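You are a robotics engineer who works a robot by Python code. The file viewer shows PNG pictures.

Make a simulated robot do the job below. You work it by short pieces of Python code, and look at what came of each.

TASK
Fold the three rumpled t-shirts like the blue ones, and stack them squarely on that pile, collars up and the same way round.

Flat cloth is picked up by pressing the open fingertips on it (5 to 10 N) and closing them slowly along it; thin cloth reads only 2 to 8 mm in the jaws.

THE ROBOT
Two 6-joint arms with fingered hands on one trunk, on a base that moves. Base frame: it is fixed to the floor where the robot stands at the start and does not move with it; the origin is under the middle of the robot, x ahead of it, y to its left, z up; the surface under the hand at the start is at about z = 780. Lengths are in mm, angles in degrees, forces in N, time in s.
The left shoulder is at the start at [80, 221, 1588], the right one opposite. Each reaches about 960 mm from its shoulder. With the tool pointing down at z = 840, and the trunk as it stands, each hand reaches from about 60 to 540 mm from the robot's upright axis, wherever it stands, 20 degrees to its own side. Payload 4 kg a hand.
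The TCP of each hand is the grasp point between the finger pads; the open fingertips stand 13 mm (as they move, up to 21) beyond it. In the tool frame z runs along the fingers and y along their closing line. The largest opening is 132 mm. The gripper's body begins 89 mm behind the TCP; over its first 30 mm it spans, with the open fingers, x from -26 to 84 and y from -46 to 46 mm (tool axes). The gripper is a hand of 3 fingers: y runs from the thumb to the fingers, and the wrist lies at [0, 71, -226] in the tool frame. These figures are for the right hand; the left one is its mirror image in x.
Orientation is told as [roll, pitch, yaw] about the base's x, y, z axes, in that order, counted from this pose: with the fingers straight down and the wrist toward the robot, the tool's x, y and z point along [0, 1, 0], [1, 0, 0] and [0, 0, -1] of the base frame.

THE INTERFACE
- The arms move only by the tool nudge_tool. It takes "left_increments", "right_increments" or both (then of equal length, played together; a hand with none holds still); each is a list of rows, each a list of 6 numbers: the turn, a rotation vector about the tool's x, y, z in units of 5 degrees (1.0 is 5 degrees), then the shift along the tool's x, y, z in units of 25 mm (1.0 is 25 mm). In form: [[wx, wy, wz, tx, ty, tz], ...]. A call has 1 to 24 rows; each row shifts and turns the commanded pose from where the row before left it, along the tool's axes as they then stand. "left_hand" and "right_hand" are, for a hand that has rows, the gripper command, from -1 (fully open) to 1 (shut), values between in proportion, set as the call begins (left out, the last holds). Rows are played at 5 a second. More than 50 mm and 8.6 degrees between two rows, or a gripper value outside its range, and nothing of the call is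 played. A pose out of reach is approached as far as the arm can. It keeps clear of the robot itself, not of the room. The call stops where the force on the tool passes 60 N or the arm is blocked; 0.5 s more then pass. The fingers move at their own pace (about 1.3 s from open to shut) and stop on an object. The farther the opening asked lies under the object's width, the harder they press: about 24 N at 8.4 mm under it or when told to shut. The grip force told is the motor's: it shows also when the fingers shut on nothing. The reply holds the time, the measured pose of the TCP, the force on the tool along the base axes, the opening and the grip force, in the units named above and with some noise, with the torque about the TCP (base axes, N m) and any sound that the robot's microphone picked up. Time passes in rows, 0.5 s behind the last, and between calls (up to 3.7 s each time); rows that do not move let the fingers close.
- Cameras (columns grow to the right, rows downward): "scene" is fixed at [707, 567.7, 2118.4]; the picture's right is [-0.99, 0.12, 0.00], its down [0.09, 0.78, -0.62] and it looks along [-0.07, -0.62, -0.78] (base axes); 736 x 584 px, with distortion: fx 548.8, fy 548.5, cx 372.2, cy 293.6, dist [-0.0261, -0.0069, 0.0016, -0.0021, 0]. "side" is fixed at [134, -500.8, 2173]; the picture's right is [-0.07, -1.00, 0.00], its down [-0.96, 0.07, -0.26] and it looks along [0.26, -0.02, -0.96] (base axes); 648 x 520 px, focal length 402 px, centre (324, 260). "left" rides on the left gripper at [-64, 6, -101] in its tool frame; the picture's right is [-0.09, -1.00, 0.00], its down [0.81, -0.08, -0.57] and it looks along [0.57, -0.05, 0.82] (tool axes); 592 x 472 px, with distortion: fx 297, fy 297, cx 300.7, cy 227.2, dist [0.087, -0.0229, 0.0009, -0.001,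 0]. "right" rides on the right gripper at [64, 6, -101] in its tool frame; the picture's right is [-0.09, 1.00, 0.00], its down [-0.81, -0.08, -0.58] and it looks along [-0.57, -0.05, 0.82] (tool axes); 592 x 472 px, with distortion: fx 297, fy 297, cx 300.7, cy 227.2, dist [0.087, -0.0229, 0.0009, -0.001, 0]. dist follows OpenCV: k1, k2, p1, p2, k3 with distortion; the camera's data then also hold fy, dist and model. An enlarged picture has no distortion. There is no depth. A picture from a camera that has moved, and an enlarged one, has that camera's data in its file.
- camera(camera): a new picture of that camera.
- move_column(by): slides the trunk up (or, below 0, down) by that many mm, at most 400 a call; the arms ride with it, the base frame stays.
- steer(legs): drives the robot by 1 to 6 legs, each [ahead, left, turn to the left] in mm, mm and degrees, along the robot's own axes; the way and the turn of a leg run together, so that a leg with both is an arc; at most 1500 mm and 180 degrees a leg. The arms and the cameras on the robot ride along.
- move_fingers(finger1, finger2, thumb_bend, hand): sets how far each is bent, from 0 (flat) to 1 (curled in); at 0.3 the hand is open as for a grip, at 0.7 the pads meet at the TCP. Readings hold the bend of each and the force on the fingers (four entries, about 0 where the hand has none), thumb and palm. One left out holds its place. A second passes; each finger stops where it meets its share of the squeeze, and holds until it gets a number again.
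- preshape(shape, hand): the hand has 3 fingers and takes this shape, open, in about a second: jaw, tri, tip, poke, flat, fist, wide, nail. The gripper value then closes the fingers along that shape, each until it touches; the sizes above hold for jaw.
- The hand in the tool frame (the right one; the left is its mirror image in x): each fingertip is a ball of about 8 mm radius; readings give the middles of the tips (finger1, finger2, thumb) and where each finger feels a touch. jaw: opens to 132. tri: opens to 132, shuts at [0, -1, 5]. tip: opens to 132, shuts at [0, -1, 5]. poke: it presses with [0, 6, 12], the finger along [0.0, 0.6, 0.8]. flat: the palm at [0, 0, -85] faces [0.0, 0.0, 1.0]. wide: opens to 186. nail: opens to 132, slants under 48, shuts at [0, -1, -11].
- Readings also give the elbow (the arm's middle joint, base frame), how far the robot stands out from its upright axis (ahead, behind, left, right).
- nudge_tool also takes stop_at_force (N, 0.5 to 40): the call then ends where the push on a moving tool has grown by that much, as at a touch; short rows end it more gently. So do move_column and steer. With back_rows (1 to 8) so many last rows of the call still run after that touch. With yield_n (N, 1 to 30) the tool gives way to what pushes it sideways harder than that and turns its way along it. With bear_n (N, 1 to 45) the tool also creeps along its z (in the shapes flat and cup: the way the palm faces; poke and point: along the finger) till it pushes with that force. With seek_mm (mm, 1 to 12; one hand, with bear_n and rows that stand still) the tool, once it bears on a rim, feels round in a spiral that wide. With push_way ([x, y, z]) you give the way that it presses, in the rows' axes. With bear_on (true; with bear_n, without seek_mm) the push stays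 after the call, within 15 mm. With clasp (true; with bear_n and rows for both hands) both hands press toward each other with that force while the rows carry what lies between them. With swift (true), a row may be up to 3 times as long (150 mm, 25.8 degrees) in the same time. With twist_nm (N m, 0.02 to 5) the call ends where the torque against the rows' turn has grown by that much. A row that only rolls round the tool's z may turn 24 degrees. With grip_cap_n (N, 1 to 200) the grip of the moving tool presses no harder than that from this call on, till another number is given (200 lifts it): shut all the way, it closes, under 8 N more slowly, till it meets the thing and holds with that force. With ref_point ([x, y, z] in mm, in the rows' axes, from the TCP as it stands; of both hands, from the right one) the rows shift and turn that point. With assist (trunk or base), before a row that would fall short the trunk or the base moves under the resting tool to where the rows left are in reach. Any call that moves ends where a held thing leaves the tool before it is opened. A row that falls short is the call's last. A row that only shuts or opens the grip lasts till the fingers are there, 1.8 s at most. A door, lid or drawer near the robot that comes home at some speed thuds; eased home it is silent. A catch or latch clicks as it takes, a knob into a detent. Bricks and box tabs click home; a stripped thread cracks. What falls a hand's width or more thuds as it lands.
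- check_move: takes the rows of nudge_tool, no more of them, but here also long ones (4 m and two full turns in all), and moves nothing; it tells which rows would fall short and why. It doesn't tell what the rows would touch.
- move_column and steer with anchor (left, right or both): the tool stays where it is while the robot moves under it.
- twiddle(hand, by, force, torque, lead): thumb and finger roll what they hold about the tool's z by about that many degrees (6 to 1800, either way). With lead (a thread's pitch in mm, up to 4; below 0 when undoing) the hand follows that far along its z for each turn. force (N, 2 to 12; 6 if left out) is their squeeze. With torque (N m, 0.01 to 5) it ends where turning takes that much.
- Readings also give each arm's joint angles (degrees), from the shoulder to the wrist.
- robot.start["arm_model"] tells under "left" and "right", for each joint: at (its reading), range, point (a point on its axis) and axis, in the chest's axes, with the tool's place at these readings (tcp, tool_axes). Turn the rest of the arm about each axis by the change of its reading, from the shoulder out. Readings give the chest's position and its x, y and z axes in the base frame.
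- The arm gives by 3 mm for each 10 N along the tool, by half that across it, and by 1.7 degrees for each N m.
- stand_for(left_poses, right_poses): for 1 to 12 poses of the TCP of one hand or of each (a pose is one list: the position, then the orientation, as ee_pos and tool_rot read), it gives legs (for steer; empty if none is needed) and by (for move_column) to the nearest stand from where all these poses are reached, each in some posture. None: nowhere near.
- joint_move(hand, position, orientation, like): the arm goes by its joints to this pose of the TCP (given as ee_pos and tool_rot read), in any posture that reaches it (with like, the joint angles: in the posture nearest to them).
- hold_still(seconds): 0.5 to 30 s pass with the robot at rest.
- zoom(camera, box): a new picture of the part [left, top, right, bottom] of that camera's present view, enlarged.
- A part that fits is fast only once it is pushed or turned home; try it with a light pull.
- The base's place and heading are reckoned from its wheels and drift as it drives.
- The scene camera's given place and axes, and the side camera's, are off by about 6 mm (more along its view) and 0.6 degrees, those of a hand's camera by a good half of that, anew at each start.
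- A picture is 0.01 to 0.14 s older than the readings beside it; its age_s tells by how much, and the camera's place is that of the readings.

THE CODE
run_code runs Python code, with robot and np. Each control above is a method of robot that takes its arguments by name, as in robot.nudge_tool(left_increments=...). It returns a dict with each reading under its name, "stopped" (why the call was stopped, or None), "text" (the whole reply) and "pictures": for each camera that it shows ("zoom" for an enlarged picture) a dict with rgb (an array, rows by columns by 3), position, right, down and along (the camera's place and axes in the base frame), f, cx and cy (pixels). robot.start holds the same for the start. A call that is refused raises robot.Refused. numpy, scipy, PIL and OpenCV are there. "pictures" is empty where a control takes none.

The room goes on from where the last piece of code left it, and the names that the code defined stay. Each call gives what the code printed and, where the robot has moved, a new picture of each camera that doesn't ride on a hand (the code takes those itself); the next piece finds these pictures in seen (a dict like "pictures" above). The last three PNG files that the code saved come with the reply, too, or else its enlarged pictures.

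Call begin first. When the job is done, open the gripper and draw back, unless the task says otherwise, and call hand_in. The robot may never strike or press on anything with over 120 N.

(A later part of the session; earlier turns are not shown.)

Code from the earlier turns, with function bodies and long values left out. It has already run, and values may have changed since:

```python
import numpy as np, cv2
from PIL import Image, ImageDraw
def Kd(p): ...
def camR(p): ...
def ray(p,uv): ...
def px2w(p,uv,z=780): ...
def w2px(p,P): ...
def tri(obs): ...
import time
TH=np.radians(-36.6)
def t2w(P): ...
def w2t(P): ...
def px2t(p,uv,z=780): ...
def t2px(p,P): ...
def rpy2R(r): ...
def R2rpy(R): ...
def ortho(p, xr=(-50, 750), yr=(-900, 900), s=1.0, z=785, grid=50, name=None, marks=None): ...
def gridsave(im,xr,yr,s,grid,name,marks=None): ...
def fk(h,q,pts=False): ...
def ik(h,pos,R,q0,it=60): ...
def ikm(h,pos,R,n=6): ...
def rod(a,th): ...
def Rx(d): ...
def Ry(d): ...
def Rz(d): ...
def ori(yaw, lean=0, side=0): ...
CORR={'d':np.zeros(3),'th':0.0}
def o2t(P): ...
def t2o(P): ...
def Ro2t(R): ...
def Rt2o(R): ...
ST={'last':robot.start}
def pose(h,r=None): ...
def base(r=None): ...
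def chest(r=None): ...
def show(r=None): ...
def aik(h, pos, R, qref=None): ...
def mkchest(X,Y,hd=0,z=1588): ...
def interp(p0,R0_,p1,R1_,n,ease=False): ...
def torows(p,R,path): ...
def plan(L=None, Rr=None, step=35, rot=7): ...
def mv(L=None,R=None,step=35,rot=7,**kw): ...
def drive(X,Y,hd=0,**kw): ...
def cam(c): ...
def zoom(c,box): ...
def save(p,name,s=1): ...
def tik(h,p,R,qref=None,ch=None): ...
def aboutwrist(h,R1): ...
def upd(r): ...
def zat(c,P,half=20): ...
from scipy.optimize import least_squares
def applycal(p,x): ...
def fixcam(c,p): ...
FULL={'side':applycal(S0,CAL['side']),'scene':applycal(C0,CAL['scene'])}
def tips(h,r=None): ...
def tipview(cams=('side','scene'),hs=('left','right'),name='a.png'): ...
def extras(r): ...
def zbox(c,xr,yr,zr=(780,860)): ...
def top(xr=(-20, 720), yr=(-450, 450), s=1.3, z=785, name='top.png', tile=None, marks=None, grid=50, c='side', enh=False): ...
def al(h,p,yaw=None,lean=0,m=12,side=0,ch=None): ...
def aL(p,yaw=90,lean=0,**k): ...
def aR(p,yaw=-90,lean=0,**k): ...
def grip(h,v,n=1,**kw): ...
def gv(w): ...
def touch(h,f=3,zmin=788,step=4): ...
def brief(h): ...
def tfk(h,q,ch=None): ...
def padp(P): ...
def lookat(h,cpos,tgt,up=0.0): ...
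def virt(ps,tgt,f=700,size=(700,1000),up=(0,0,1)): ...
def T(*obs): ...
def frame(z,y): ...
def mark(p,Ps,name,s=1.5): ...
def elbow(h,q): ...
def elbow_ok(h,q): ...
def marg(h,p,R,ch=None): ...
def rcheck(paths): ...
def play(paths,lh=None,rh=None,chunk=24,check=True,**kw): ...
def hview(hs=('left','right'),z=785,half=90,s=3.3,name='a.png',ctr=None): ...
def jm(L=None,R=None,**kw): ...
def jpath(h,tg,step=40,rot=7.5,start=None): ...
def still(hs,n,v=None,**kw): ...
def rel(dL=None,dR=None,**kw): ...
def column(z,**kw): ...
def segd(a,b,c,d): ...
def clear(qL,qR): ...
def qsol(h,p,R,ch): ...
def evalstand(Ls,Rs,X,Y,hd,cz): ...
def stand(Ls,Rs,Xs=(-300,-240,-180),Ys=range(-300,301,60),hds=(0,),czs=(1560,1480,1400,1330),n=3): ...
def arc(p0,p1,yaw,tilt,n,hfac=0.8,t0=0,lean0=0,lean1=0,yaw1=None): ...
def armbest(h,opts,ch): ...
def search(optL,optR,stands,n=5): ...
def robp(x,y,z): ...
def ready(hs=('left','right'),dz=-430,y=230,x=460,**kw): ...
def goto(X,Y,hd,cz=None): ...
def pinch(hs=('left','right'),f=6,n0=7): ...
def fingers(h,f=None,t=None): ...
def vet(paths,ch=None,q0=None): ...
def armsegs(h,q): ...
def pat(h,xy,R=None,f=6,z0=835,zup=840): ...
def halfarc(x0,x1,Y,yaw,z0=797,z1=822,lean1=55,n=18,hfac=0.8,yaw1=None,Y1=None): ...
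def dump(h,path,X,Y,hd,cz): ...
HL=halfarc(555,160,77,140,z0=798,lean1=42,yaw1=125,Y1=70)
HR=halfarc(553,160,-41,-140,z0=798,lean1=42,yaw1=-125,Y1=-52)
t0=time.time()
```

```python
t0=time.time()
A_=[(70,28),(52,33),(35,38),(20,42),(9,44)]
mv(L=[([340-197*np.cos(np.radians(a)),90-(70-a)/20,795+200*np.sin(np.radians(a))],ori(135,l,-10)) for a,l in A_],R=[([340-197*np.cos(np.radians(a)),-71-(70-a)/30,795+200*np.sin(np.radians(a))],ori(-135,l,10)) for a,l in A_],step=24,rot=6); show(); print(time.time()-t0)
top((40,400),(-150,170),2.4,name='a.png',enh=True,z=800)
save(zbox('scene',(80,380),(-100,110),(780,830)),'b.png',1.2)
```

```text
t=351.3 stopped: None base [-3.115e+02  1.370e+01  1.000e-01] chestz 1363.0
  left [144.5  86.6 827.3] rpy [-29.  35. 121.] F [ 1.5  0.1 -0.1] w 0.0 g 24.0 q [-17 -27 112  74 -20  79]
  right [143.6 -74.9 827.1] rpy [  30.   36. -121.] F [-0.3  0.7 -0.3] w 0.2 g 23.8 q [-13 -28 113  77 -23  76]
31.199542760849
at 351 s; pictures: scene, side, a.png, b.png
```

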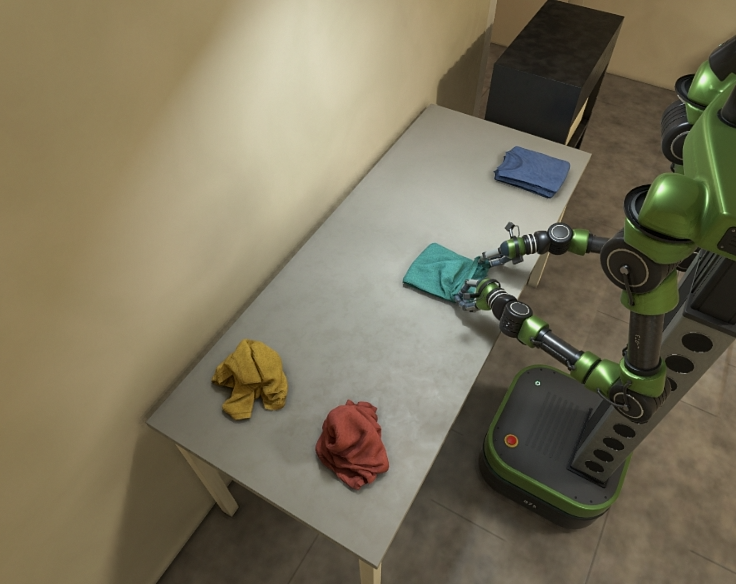

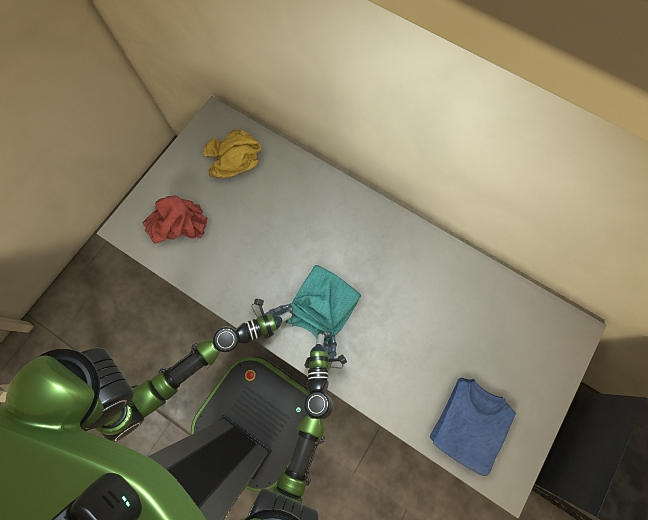

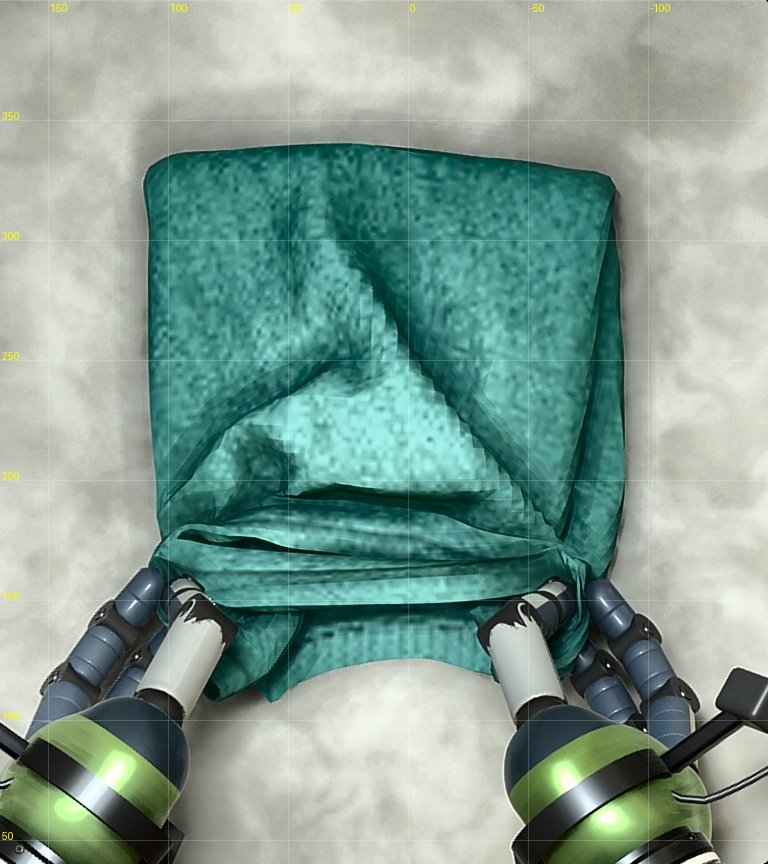

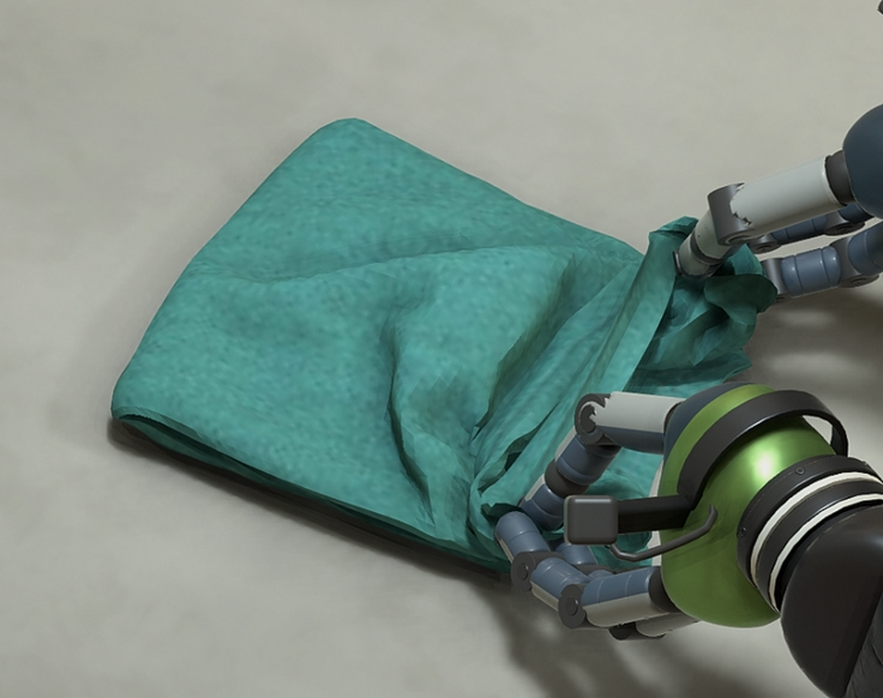

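```python
t0=time.time()
grip(['left','right'],gv(26))
rel([-40,18,12],[-40,-18,12],step=12)
mv(L=([90,150,900],ori(125,35)),R=([90,-130,900],ori(-125,35)),step=35)
show(); print(time.time()-t0)
top((40,400),(-150,170),2.4,name='a.png',enh=True,z=800)
save(zbox('scene',(80,380),(-100,110),(780,830)),'b.png',1.2)
```

```text
t=355.5 stopped: None base [-3.115e+02  1.370e+01  1.000e-01] chestz 1363.0
  left [ 88.7 150.9 900.1] rpy [-30.  20. 120.] F [-0.7  0.1  0. ] w 26.8 g 0.1 q [ -9 -36 136  37 -43 109]
  right [  88.5 -131.9  899.7] rpy [  30.   19. -120.] F [-0.3  0.3 -0.4] w 26.7 g 0.0 q [ -7 -36 136  37 -44 108]
24.945197820663452
at 356 s; pictures: scene, side, a.png, b.png
```

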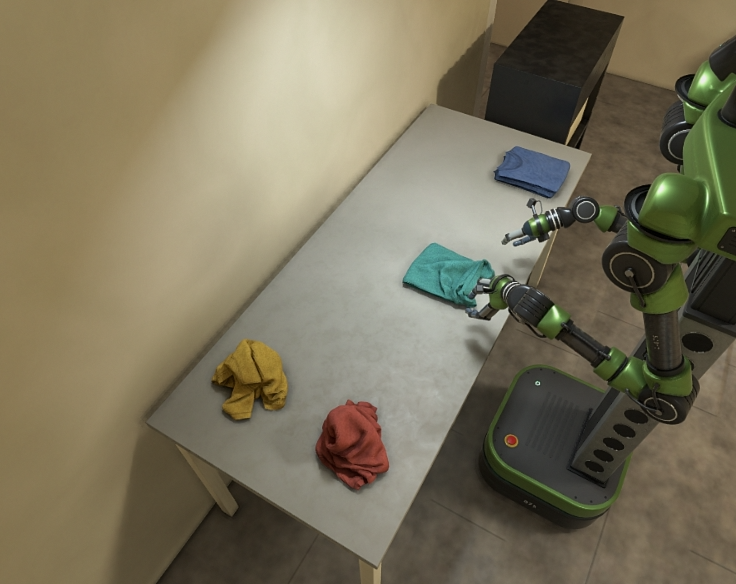

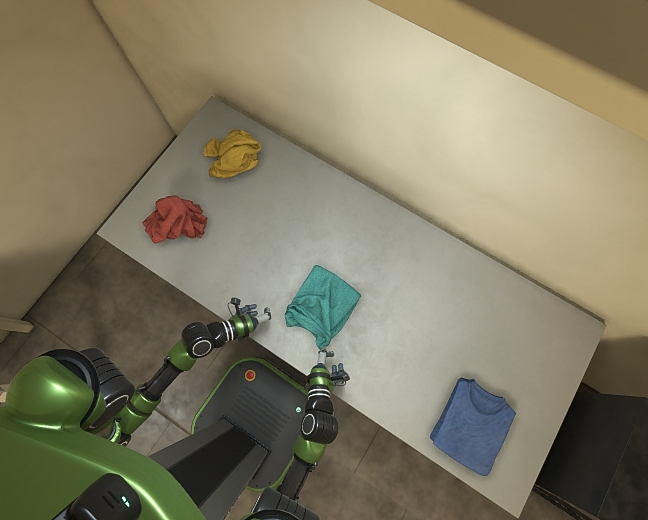

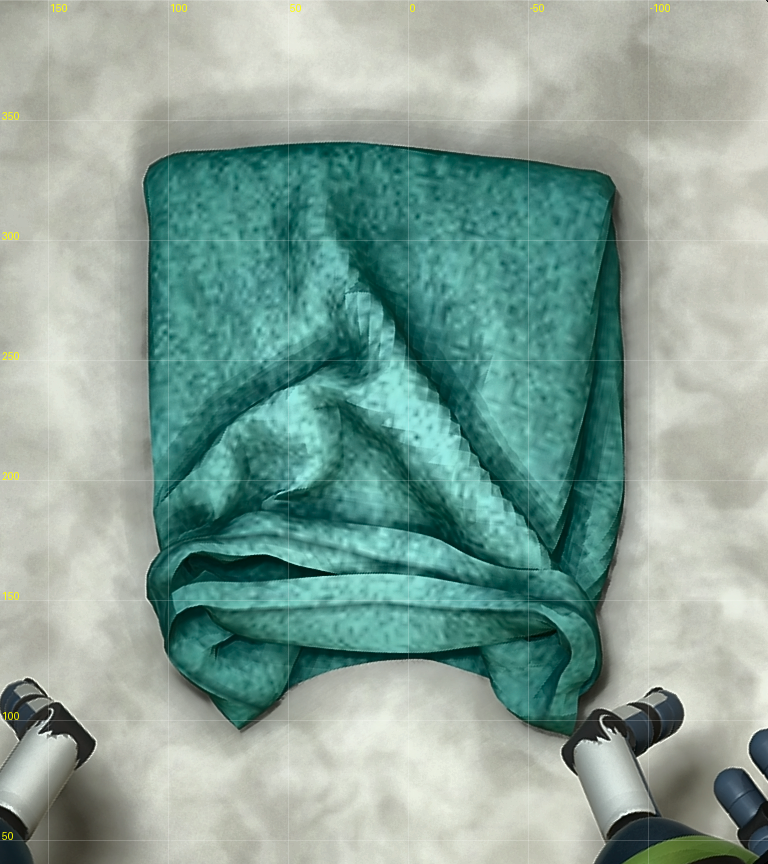

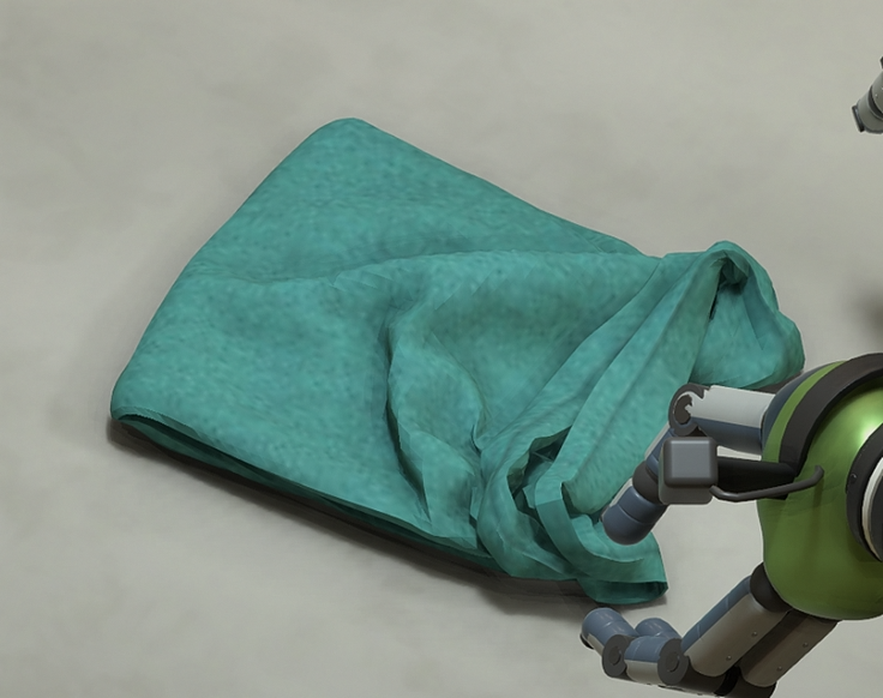

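```python
HLp=([278,45,850],ori(100,0,-20)); HRp=([205,0,840],ori(-100,45,10))
print(evalstand([HLp,([278,45,800],HLp[1])],[HRp,([205,0,800],HRp[1])],-250,14,0,1450))
HLp2=([280,40,850],ori(135,-10,-15))
print(evalstand([HLp2,([280,40,800],HLp2[1])],[HRp,([205,0,800],HRp[1])],-250,14,0,1450))
```

```text
(np.float64(20.527107325746726), np.float64(35.827062741881534))
(np.float64(20.527107325746726), np.float64(35.08103099806476))
at 356 s; pictures: none, as the robot has not moved
```

```python
t0=time.time()
goto(-250,14,0,1450)
RL=ori(110,-5,-22); RR=ori(-100,45,12)
print(evalstand([([288,22,805],RL)],[([208,15,812],RR)],-250,14,0,1450))
jm(L=([288,22,860],RL),R=([140,-20,880],RR),lh=0.93,rh=0.93)
mv(L=([288,22,822],RL)); touch('left',8,step=3); brief('left')
mv(R=[([208,15,850],RR),([208,15,825],RR)]); touch('right',1.5,zmin=809,step=3); brief('right')
p,_=pose('right'); mv(R=[([150,15,p[2]+1],RR),([100,15,p[2]-1],RR),([85,10,860],RR)],step=12); show(); print(time.time()-t0)
top((40,400),(-150,170),2.4,name='a.png',enh=True,z=800)
```

```text
(np.float64(21.503085282993936), np.float64(30.68301564245668))
    left t 365.6 [289.6  20.4 804.2] F [-0.8  0.6  5.7] w 4.5 g 0.0 [0.0, 0.0, 0.0, 0.0, 0.1, 0.0]
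    right t 369.6 [205.9  16.9 810.4] F [-0.8 -0.7  1.3] w 4.9 g 0.1 [0.0, 0.1, 0.0, 0.0, 0.1, 0.0]
t=373.2 stopped: None base [-247.9   16.7    0.3] chestz 1449.8
  left [291.8  20.2 805.6] rpy [ 12.  19. 113.] F [ 0.6 -1.4  5.9] w 4.4 g 0.1 q [ -9  13  66  62 -67 104]
  right [ 86.    9.1 857.2] rpy [ 44.  15. -89.] F [ 0.3  0.1 -0.3] w 4.9 g 0.1 q [-47 -34 110  53 -10  78]
145.6013720035553
at 373 s; pictures: scene, side, a.png
```

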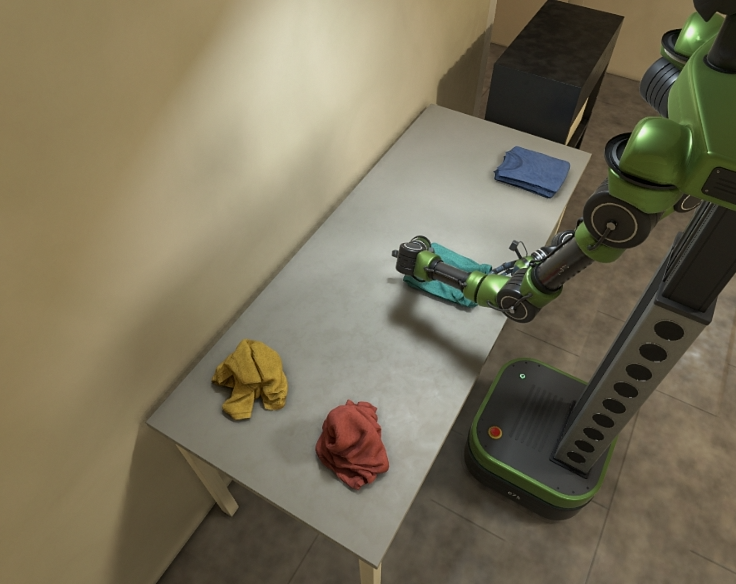

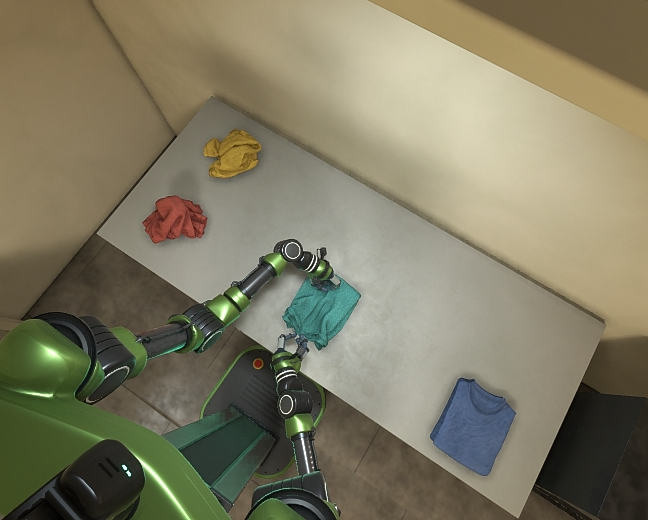

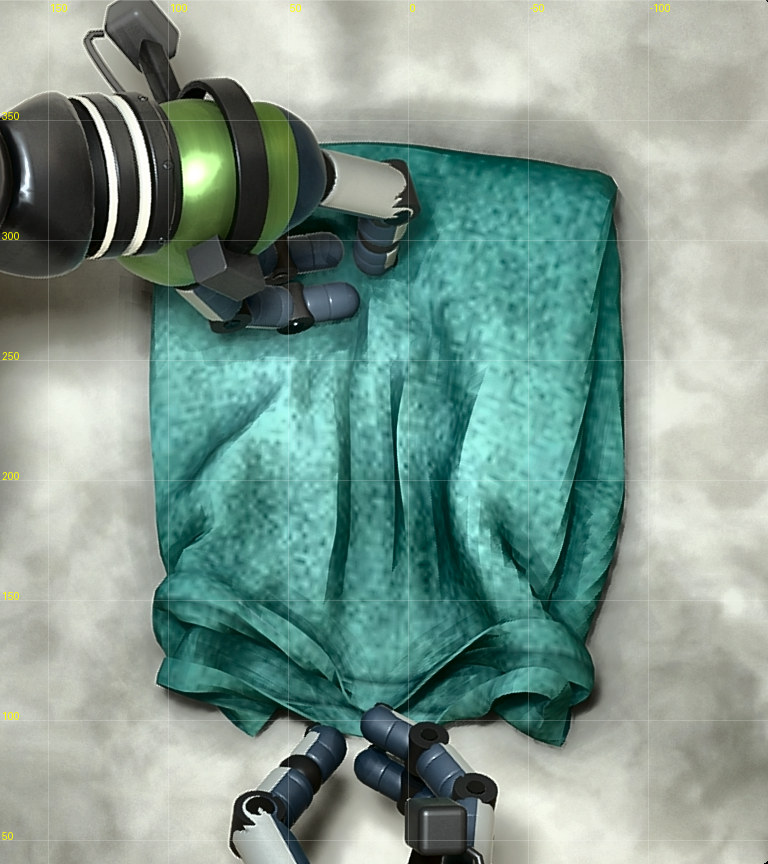

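```python
t0=time.time()
RR=ori(-90,42,0)
def stroke(h,a,b,R,z=811,zup=855,step=14):
    k='L' if h=='left' else 'R'
    mv(**{k:[([a[0],a[1],zup],R),([a[0],a[1],z+12],R)]},step=35,rot=8)
    mv(**{k:[([a[0],a[1],z],R),([b[0],b[1],z-1],R),([b[0]+(b[0]-a[0])*.1,b[1]+(b[1]-a[1])*.1,z+25],R)]},step=step)
stroke('right',(205,-25),(95,-62),ori(-100,42,10))
mv(R=(pose('right')[0]+[0,0,25],None))
stroke('right',(200,52),(98,84),ori(-90,35,15))
mv(R=([80,-110,900],ori(-110,35,5)),step=40); show(); print(time.time()-t0)
top((40,400),(-150,170),2.4,name='a.png',enh=True,z=800)
```

```text
t=385.0 stopped: None base [-247.9   16.7    0.3] chestz 1449.9
  left [291.5  20.6 805.4] rpy [ 12.  19. 113.] F [-0.7 -0.1  6.1] w 4.2 g 0.0 q [ -9  13  66  62 -67 104]
  right [  78.2 -109.3  897.2] rpy [  32.   16. -104.] F [-0.5  0.1  0.7] w 5.4 g 0.0 q [ -6 -44 125  61 -44  71]
142.2733292579651
at 385 s; pictures: scene, side, a.png
```

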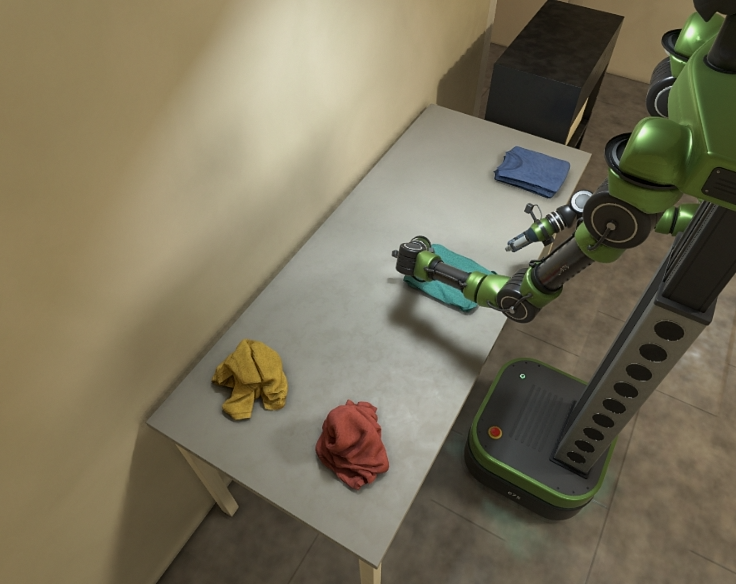

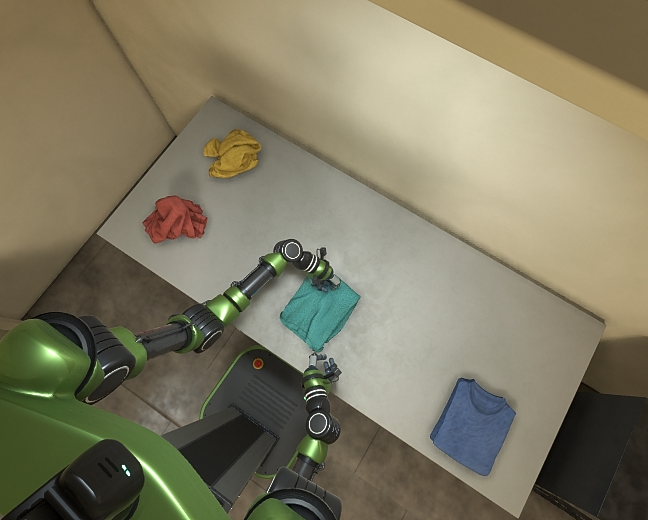

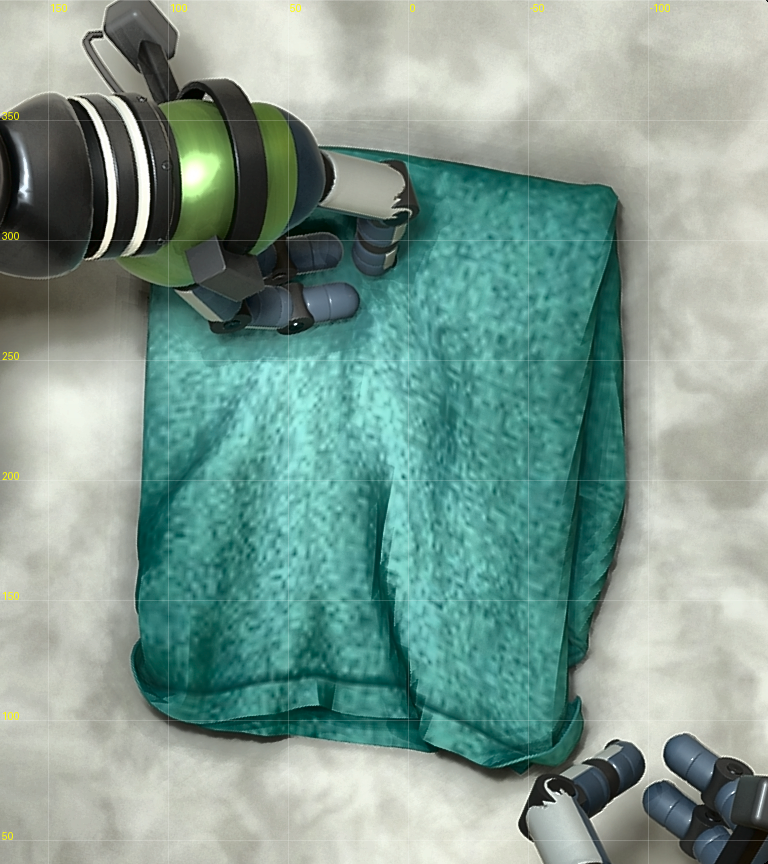

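```python
t0=time.time()
mv(L=[([292,22,860],None),([230,250,930],ori(110,20))],step=40)
goto(-300,14,0)
jm(R=([175,14,860],ori(-90,0)),rh=gv(125))
mv(R=([175,14,822],None)); touch('right',4,step=3); brief('right')
still(['right'],4,bear_n=8); brief('right')
p,R=pose('right'); play({'right':interp(p,R,p+[-122,0,0],Rz(2)@R,14)},bear_n=8); brief('right')
rel(None,[0,0,60]); mv(R=([100,-200,930],ori(-110,20)),step=45); show(); print(time.time()-t0)
top((-80,280),(-150,170),2.4,name='a.png',enh=True,z=795)
save(zbox('scene',(-60,240),(-100,110),(760,830)),'b.png',1.2)
```

```text
right t 395.0 [175.3  16.  801.8] F [-1.   0.3  3. ] w 125.7 g 0.2 [0.1, 0.0, 0.1, 0.0, 0.0, 0.0]
    right t 396.0 [175.7  14.8 800.3] F [-0.4 -0.1  6.3] w 123.3 g 0.1 [0.1, 0.0, 0.0, 0.1, 0.1, 0.0]
    right t 399.5 [ 54.   16.1 800.9] F [1.8 0.6 8. ] w 121.1 g 0.8 [0.0, 0.0, 0.0, 0.1, 0.0, 0.1]
t=402.2 stopped: None base [-299.7   10.2    0.3] chestz 1449.2
  left [175.6 248.3 928.1] rpy [-18.   7. 109.] F [ 0.4  0.2 -0.4] w 4.2 g 0.0 q [ 16 -10 117  46 -85  92]
  right [  98.9 -201.6  930.1] rpy [  19.    7. -109.] F [0.6 0.3 1.4] w 125.4 g 0.0 q [ 15 -24 127  45 -82  90]
117.59075951576233
at 402 s; pictures: scene, side, a.png, b.png
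```

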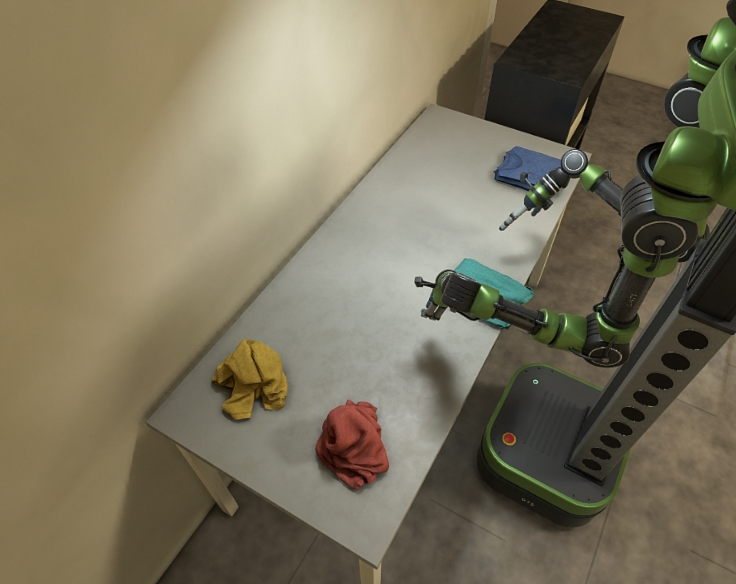

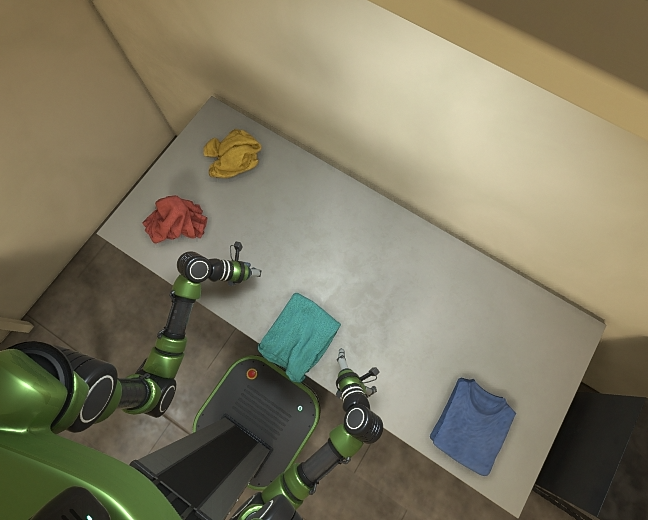

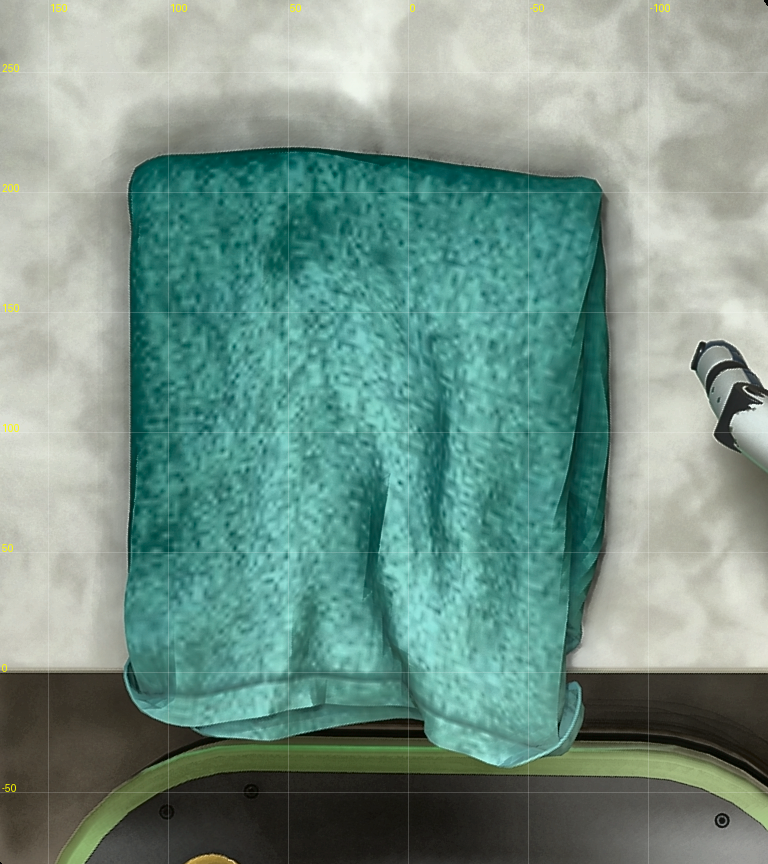

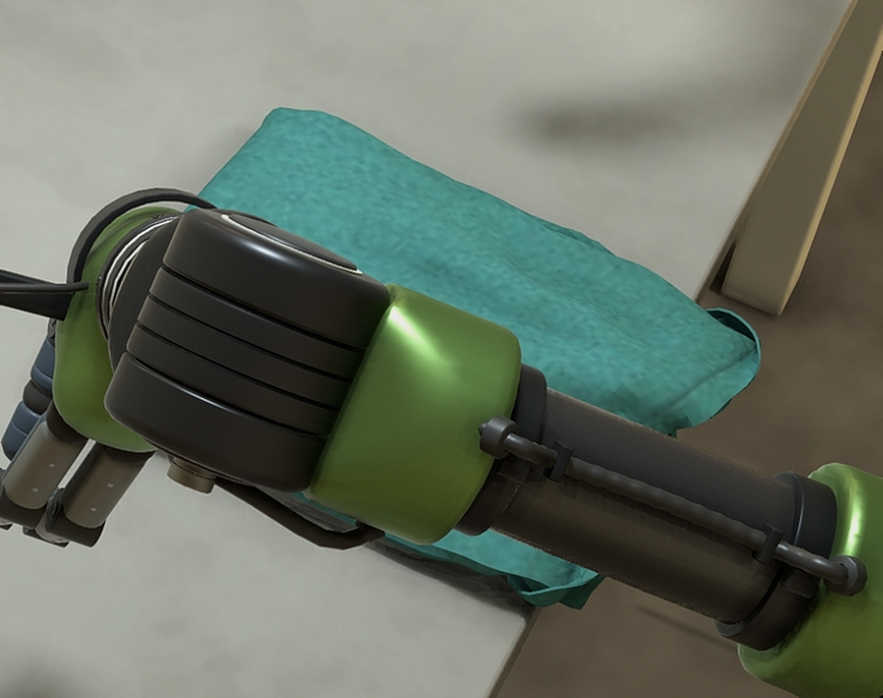

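```python
def eo(h,lean=80,toe=20): return Rz(toe if h=='right' else -toe)@ori(0,lean)
Ls=[([-70,105,790],eo('left')),([-14,85,790],eo('left')),([130,80,960],eo('left',65)),([25,75,810],eo('left',65))]
Rs=[([-70,-60,790],eo('right')),([-14,-40,790],eo('right')),([130,-45,960],eo('right',65)),([25,-50,810],eo('right',65))]
print(stand(Ls,Rs,Xs=(-450,-520,-590),Ys=(20,),czs=(1500,1420,1350,1280),n=5))
```

```text
[(12, 24, 24, -590, 20, 0, 1350), (12, 23, 24, -590, 20, 0, 1420), (12, 20, 24, -520, 20, 0, 1420), (12, 20, 24, -520, 20, 0, 1350), (12, 18, 24, -450, 20, 0, 1420)]
at 402 s; pictures: none, as the robot has not moved
```

```python
t0=time.time()
goto(-540,20,0,1400)
jm(L=([-85,112,800],eo('left')),R=([-85,-67,800],eo('right')),lh=gv(55),rh=gv(55)); show(); print(time.time()-t0)
PL=cam('left'); PR=cam('right')
def vmark(V,Ps):
    I=Image.fromarray(V['rgb']); d=ImageDraw.Draw(I)
    for P in Ps:
        u,v=t2px(V,P); d.ellipse([u-4,v-4,u+4,v+4],outline=(255,0,255))
    return np.array(I)
E=[[0,y,780] for y in range(-100,151,25)]
save(np.vstack([vmark(virt(p,[0,20,790],f=620,size=(1100,360)),E) for p in(PL,PR)]),'a.png')
tipview(cams=('side',),name='b.png')
```

```text
t=410.4 stopped: None base [-5.422e+02  2.120e+01  2.000e-01] chestz 1403.0
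  left [-85.  111.3 800.2] rpy [  0. -80. -20.] F [-0.4 -0.3 -0.4] w 54.2 g 0.1 q [-18 -26  98   2 -32  -3]
  right [-84.5 -67.6 799.5] rpy [ -1. -80.  21.] F [-0.5 -0.2 -1.4] w 55.2 g 0.0 q [-20 -26  98   0 -32   0]
9.250608444213867
at 410 s; pictures: scene, side, a.png, b.png
```

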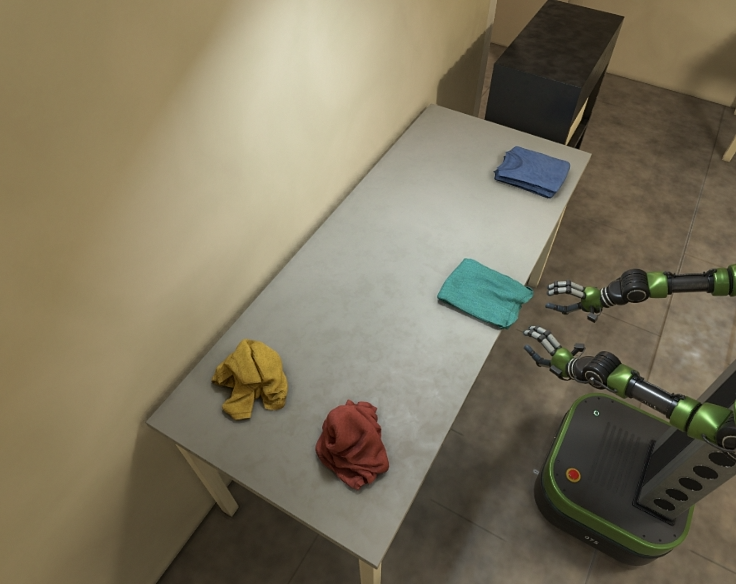

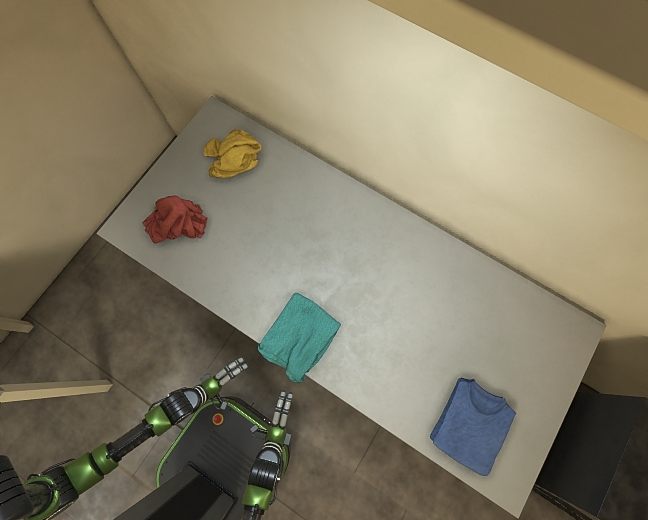

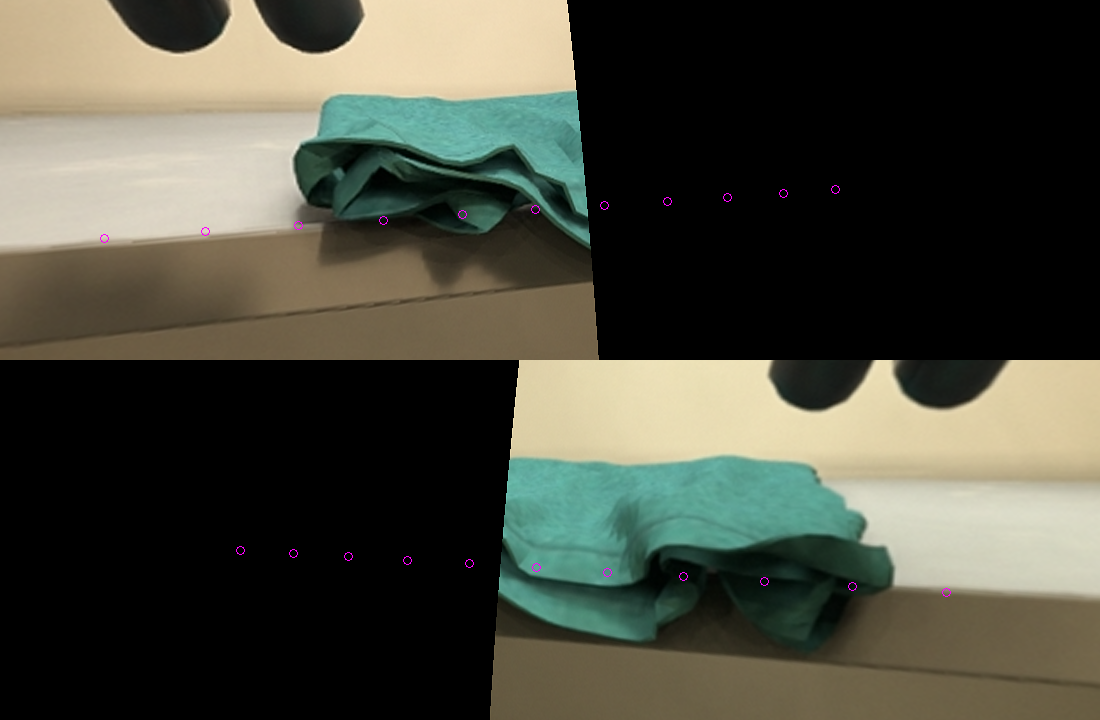

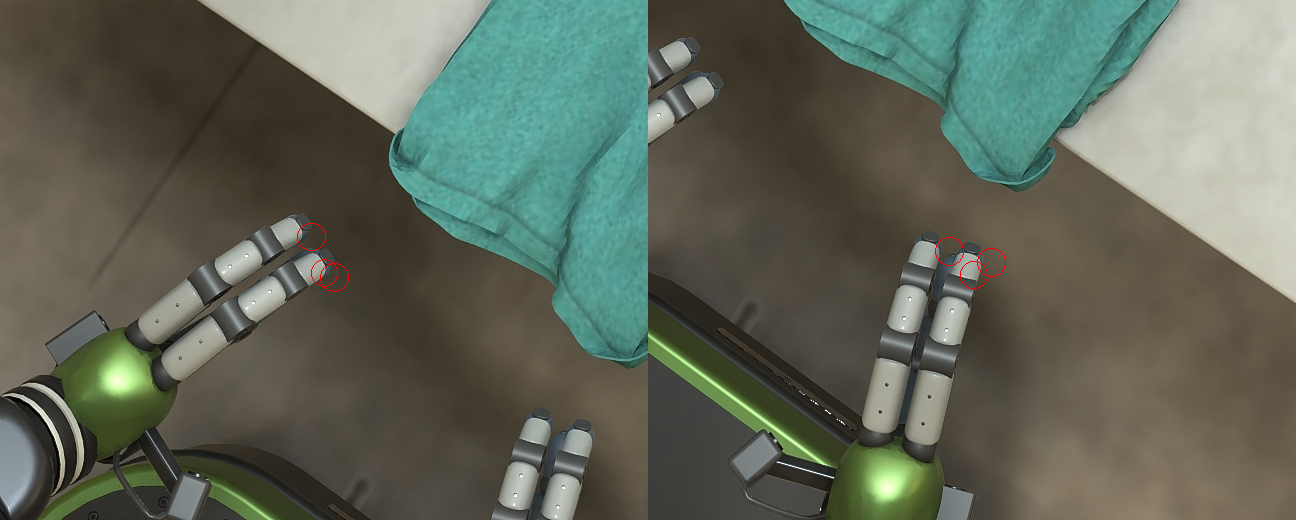

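```python
CORR['d']=CORR['d']+[-0.5,11.8,0]
zs={}
for c,pts in(('side',[(218,419)]),('scene',[(573,475),(597,413)])):
    pass
za=zoom('side',[190,385,300,473]); zb=zoom('scene',[530,395,650,490])
save(np.hstack([za['rgb'],zb['rgb'][:520]]),'a.png')
```

```text
at 410 s; pictures: a.png
```

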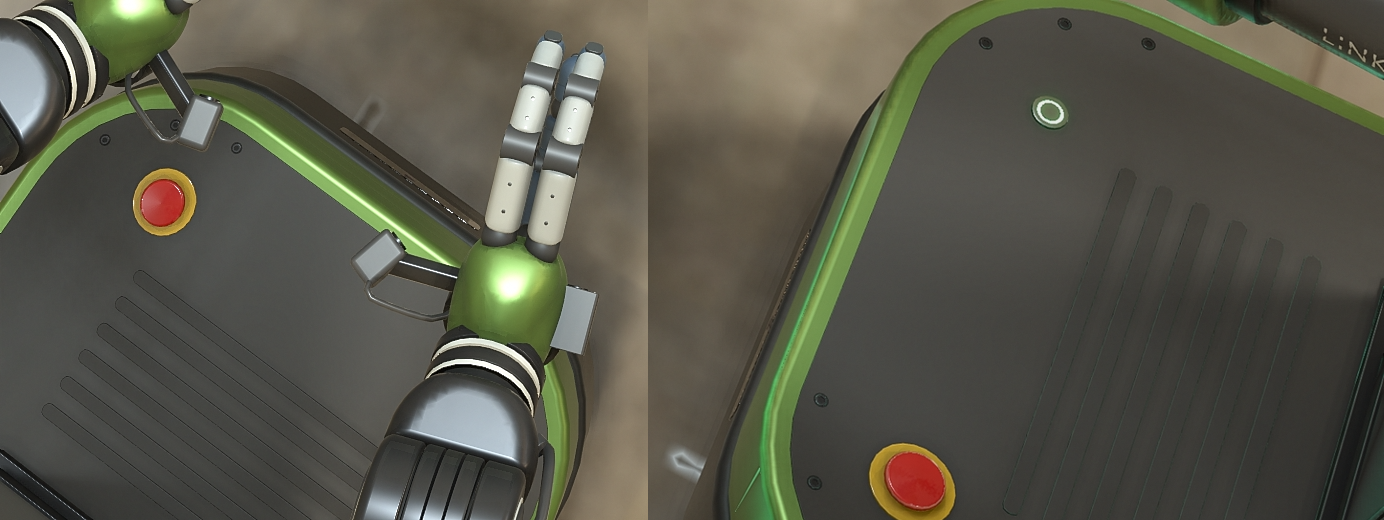

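```python
Pb=T((za,[163,203]),(zb,[267,480])); Py=T((za,[165,202]),(zb,[264.5,483])); Ps=T((za,[237,148]),(zb,[173,400]))
def findmark(z,kind,uv,rad=70):
    im=z['rgb'].astype(float); H,W=im.shape[:2]; yy,xx=np.mgrid[:H,:W]; near=(xx-uv[0])**2+(yy-uv[1])**2<rad*rad
    r,g,b=im[...,0],im[...,1],im[...,2]
    if kind=='red': m=(r>1.9*g)&(r>1.9*b)&(r>60)
    else:
        m=(g>r+8)&(b>0.72*g)&(g>np.median(g[near])+45)
    m=(m&near).astype(np.uint8); m=cv2.morphologyEx(m,cv2.MORPH_CLOSE,np.ones((5,5),np.uint8))
    cs,_=cv2.findContours(m,cv2.RETR_EXTERNAL,cv2.CHAIN_APPROX_NONE); best=None
    for c in cs:
        if len(c)<20: continue
        e=cv2.fitEllipse(c); a=cv2.contourArea(c); fill=a/(np.pi*e[1][0]*e[1][1]/4+1e-6)
        if 0.9<fill<1.06 and min(e[1])/max(e[1])>0.6 and (best is None or a>best[0]): best=(a,np.array(e[0]),e[1])
    return best
print(findmark(zb,'red',(267,480)),findmark(zb,'led',(402,112)),findmark(za,'red',(163,203)))
b=base()
def t2r(P,b): return Rz(-b[2])@(np.array(P)-[b[0],b[1],0])
MK={'red':t2r(px2t(zb,findmark(zb,'red',(267,480))[1],Pb[2]),b),'led':t2r(px2t(zb,findmark(zb,'led',(402,112))[1],Ps[2]+3),b)}
print(MK, t2r(px2t(za,findmark(za,'red',(163,203))[1],Pb[2]),b))
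```

```text
[-388.  170.  263.] [0.4 0.4]
[-388.  170.  258.] [0.6 0.6]
[-328.  147.  256.] [0.5 0.5]
(2652.0, array([266.19421387, 481.1378479 ]), (52.031681060791016, 64.91304016113281)) (636.0, array([400.59701538, 112.81304169]), (24.854156494140625, 33.64834213256836)) (1608.5, array([162.1509552 , 202.39363098]), (43.03884506225586, 47.669803619384766))
{'red': array([154.55128541, 137.21637096, 263.28362024]), 'led': array([ 150.21058038, -129.80216288,  258.56798289])} [155.25114844 137.29474608 263.28362024]
at 410 s; pictures: none, as the robot has not moved
```

```python
def recal(cams=('scene','side'),verbose=True):
    b=base(); obs=[]
    W_={k:np.array([b[0],b[1],0])+Rz(b[2])@v for k,v in MK.items()}
    for c in cams:
        uv=t2px(FULL[c],np.array(list(W_.values()))); H,W=FULL[c]['rgb'].shape[:2]; ctr=uv.mean(0)
        w=W/5.0; h=H/5.0
        l=np.clip(ctr[0]-w/2,0,W-w); t=np.clip(ctr[1]-h/2,0,H-h)
        z=zoom(c,[l,t,l+w,t+h])
        for k in MK:
            u=t2px(z,W_[k]); f=findmark(z,k,u,75)
            if f is None: continue
            dia=max(f[2])*np.linalg.norm(t2w(W_[k])-z['position'])/z['f']
            if (k=='red' and not 33<dia<43) or (k=='led' and not 15<dia<26): continue
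            obs.append((k,px2t(z,f[1],MK[k][2])))
        if len({k for k,_ in obs})==2: break
    if not obs: print('recal: no marks'); return False
    def res(x):
        return np.r_[np.concatenate([((np.array([x[0],x[1],0])+Rz(x[2])@MK[k])-P)[:2]/0.7 for k,P in obs]),(x[2]-b[2])/0.3]
    x=least_squares(res,b.copy()).x
    rb=ST['last']['robot x, y, heading']
    CORR['th']=x[2]-(rb[2]-np.degrees(TH)); d=np.array([x[0],x[1],0])-Rz(CORR['th'])@w2t([rb[0],rb[1],0]); d[2]=0; CORR['d']=d
    if verbose: print('recal',[k for k,_ in obs],(x-b).round(2))
    return True
recal()
t0=time.time()
mv(L=([-15,88,793],None),R=([-15,-38,790],None),step=20)
for h in('left','right'): brief(h)
still(['left','right'],7,gv(3))
for h in('left','right'): brief(h)
PL=cam('left'); PR=cam('right')
save(np.vstack([virt(p,pose(h)[0],f=620,size=(900,400))['rgb'] for h,p in(('left',PL),('right',PR))]),'a.png'); print(time.time()-t0)
```

```text
recal ['red', 'led'] [ 0.13 -0.05  0.02]
    left t 411.8 [-14.1  87.  794.1] F [-0.   0.9  0.5] w 54.2 g 0.0 [0.0, 0.0, 0.1, 0.1, 0.1, 0.1]
    right t 411.8 [-14.  -38.3 790. ] F [ 0.7  0.1 -0.1] w 55.2 g 0.0 [0.0, 0.0, 0.0, 0.1, 0.1, 0.1]
    left t 415.0 [-14.   88.5 792.3] F [ 0.1  0.6 -0.2] w 0.6 g 0.7 [0.0, 0.0, 0.0, 0.1, 0.0, 0.1]
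    right t 415.0 [-13.9 -38.1 789.8] F [ 0.  -0.2 -0.1] w 3.2 g 1.4 [0.0, 0.0, 0.1, 0.0, 0.0, 0.0]
46.66955041885376
at 415 s; pictures: scene, side, a.png
```

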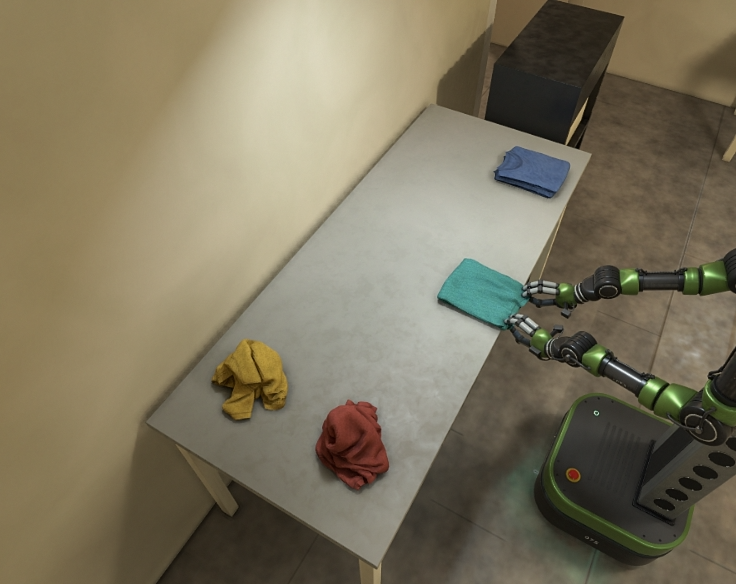

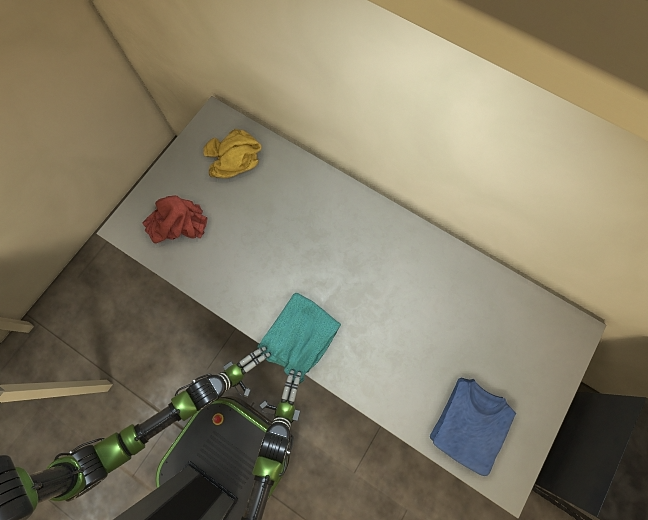

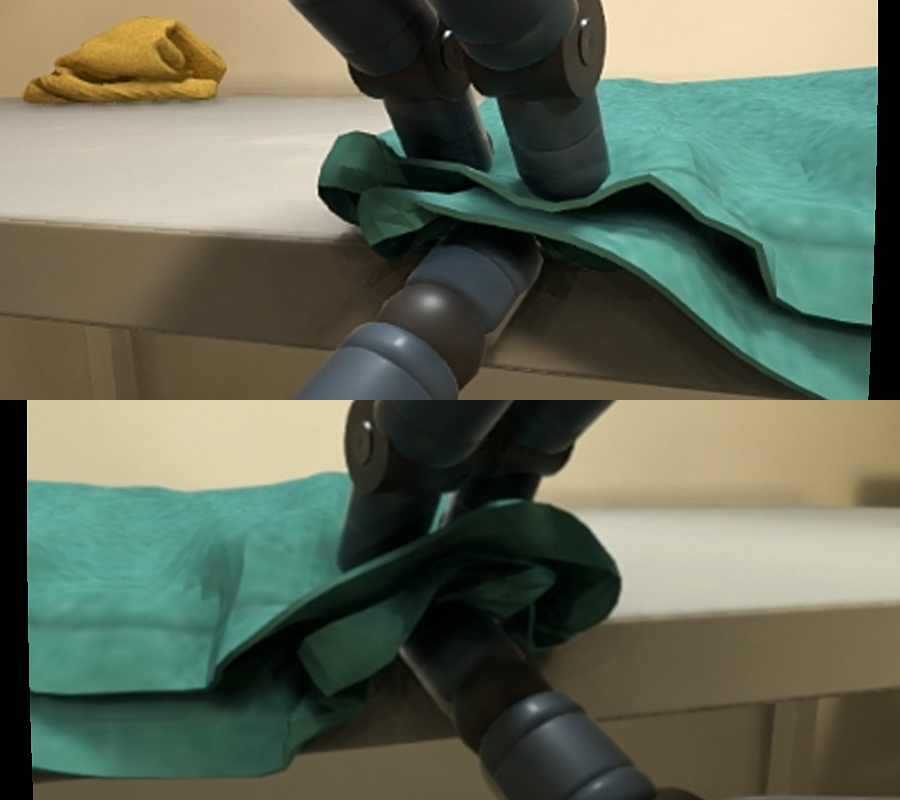

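```python
t0=time.time()
still(['left','right'],3,1,grip_cap_n=8)
for h in('left','right'): brief(h)
mv(L=[([-10,90,825],eo('left',76)),([10,90,880],eo('left',70))],R=[([-10,-44,825],eo('right',76)),([10,-46,880],eo('right',70))],step=16)
for h in('left','right'): brief(h)
PL=cam('left'); PR=cam('right')
save(np.hstack([virt(p,[30,20,820],f=450,size=(600,560))['rgb'] for h,p in(('left',PL),('right',PR))]),'a.png'); print(time.time()-t0)
save(zbox('scene',(-60,240),(-100,110),(760,890)),'b.png',1.2)
```

```text
left t 416.9 [-14.5  86.9 791.6] F [ 0.8 -1.   1. ] w 0.7 g 8.1 [0.1, 0.1, 0.1, 0.0, 0.0, 0.0]
    right t 416.9 [-13.9 -38.1 789.8] F [-0.3  0.2  0.6] w 3.0 g 8.2 [0.1, 0.0, 0.0, 0.0, 0.1, 0.1]
    left t 418.8 [  8.4  90.1 881.7] F [ 0.3  0.1 -0.7] w 0.6 g 7.7 [0.1, 0.0, 0.0, 0.0, 0.0, 0.1]
    right t 418.8 [ 10.4 -46.9 880.2] F [ 0.1 -0.6 -0.1] w 3.0 g 8.1 [0.0, 0.0, 0.0, 0.0, 0.0, 0.0]
59.605292081832886
at 419 s; pictures: scene, side, a.png, b.png
```

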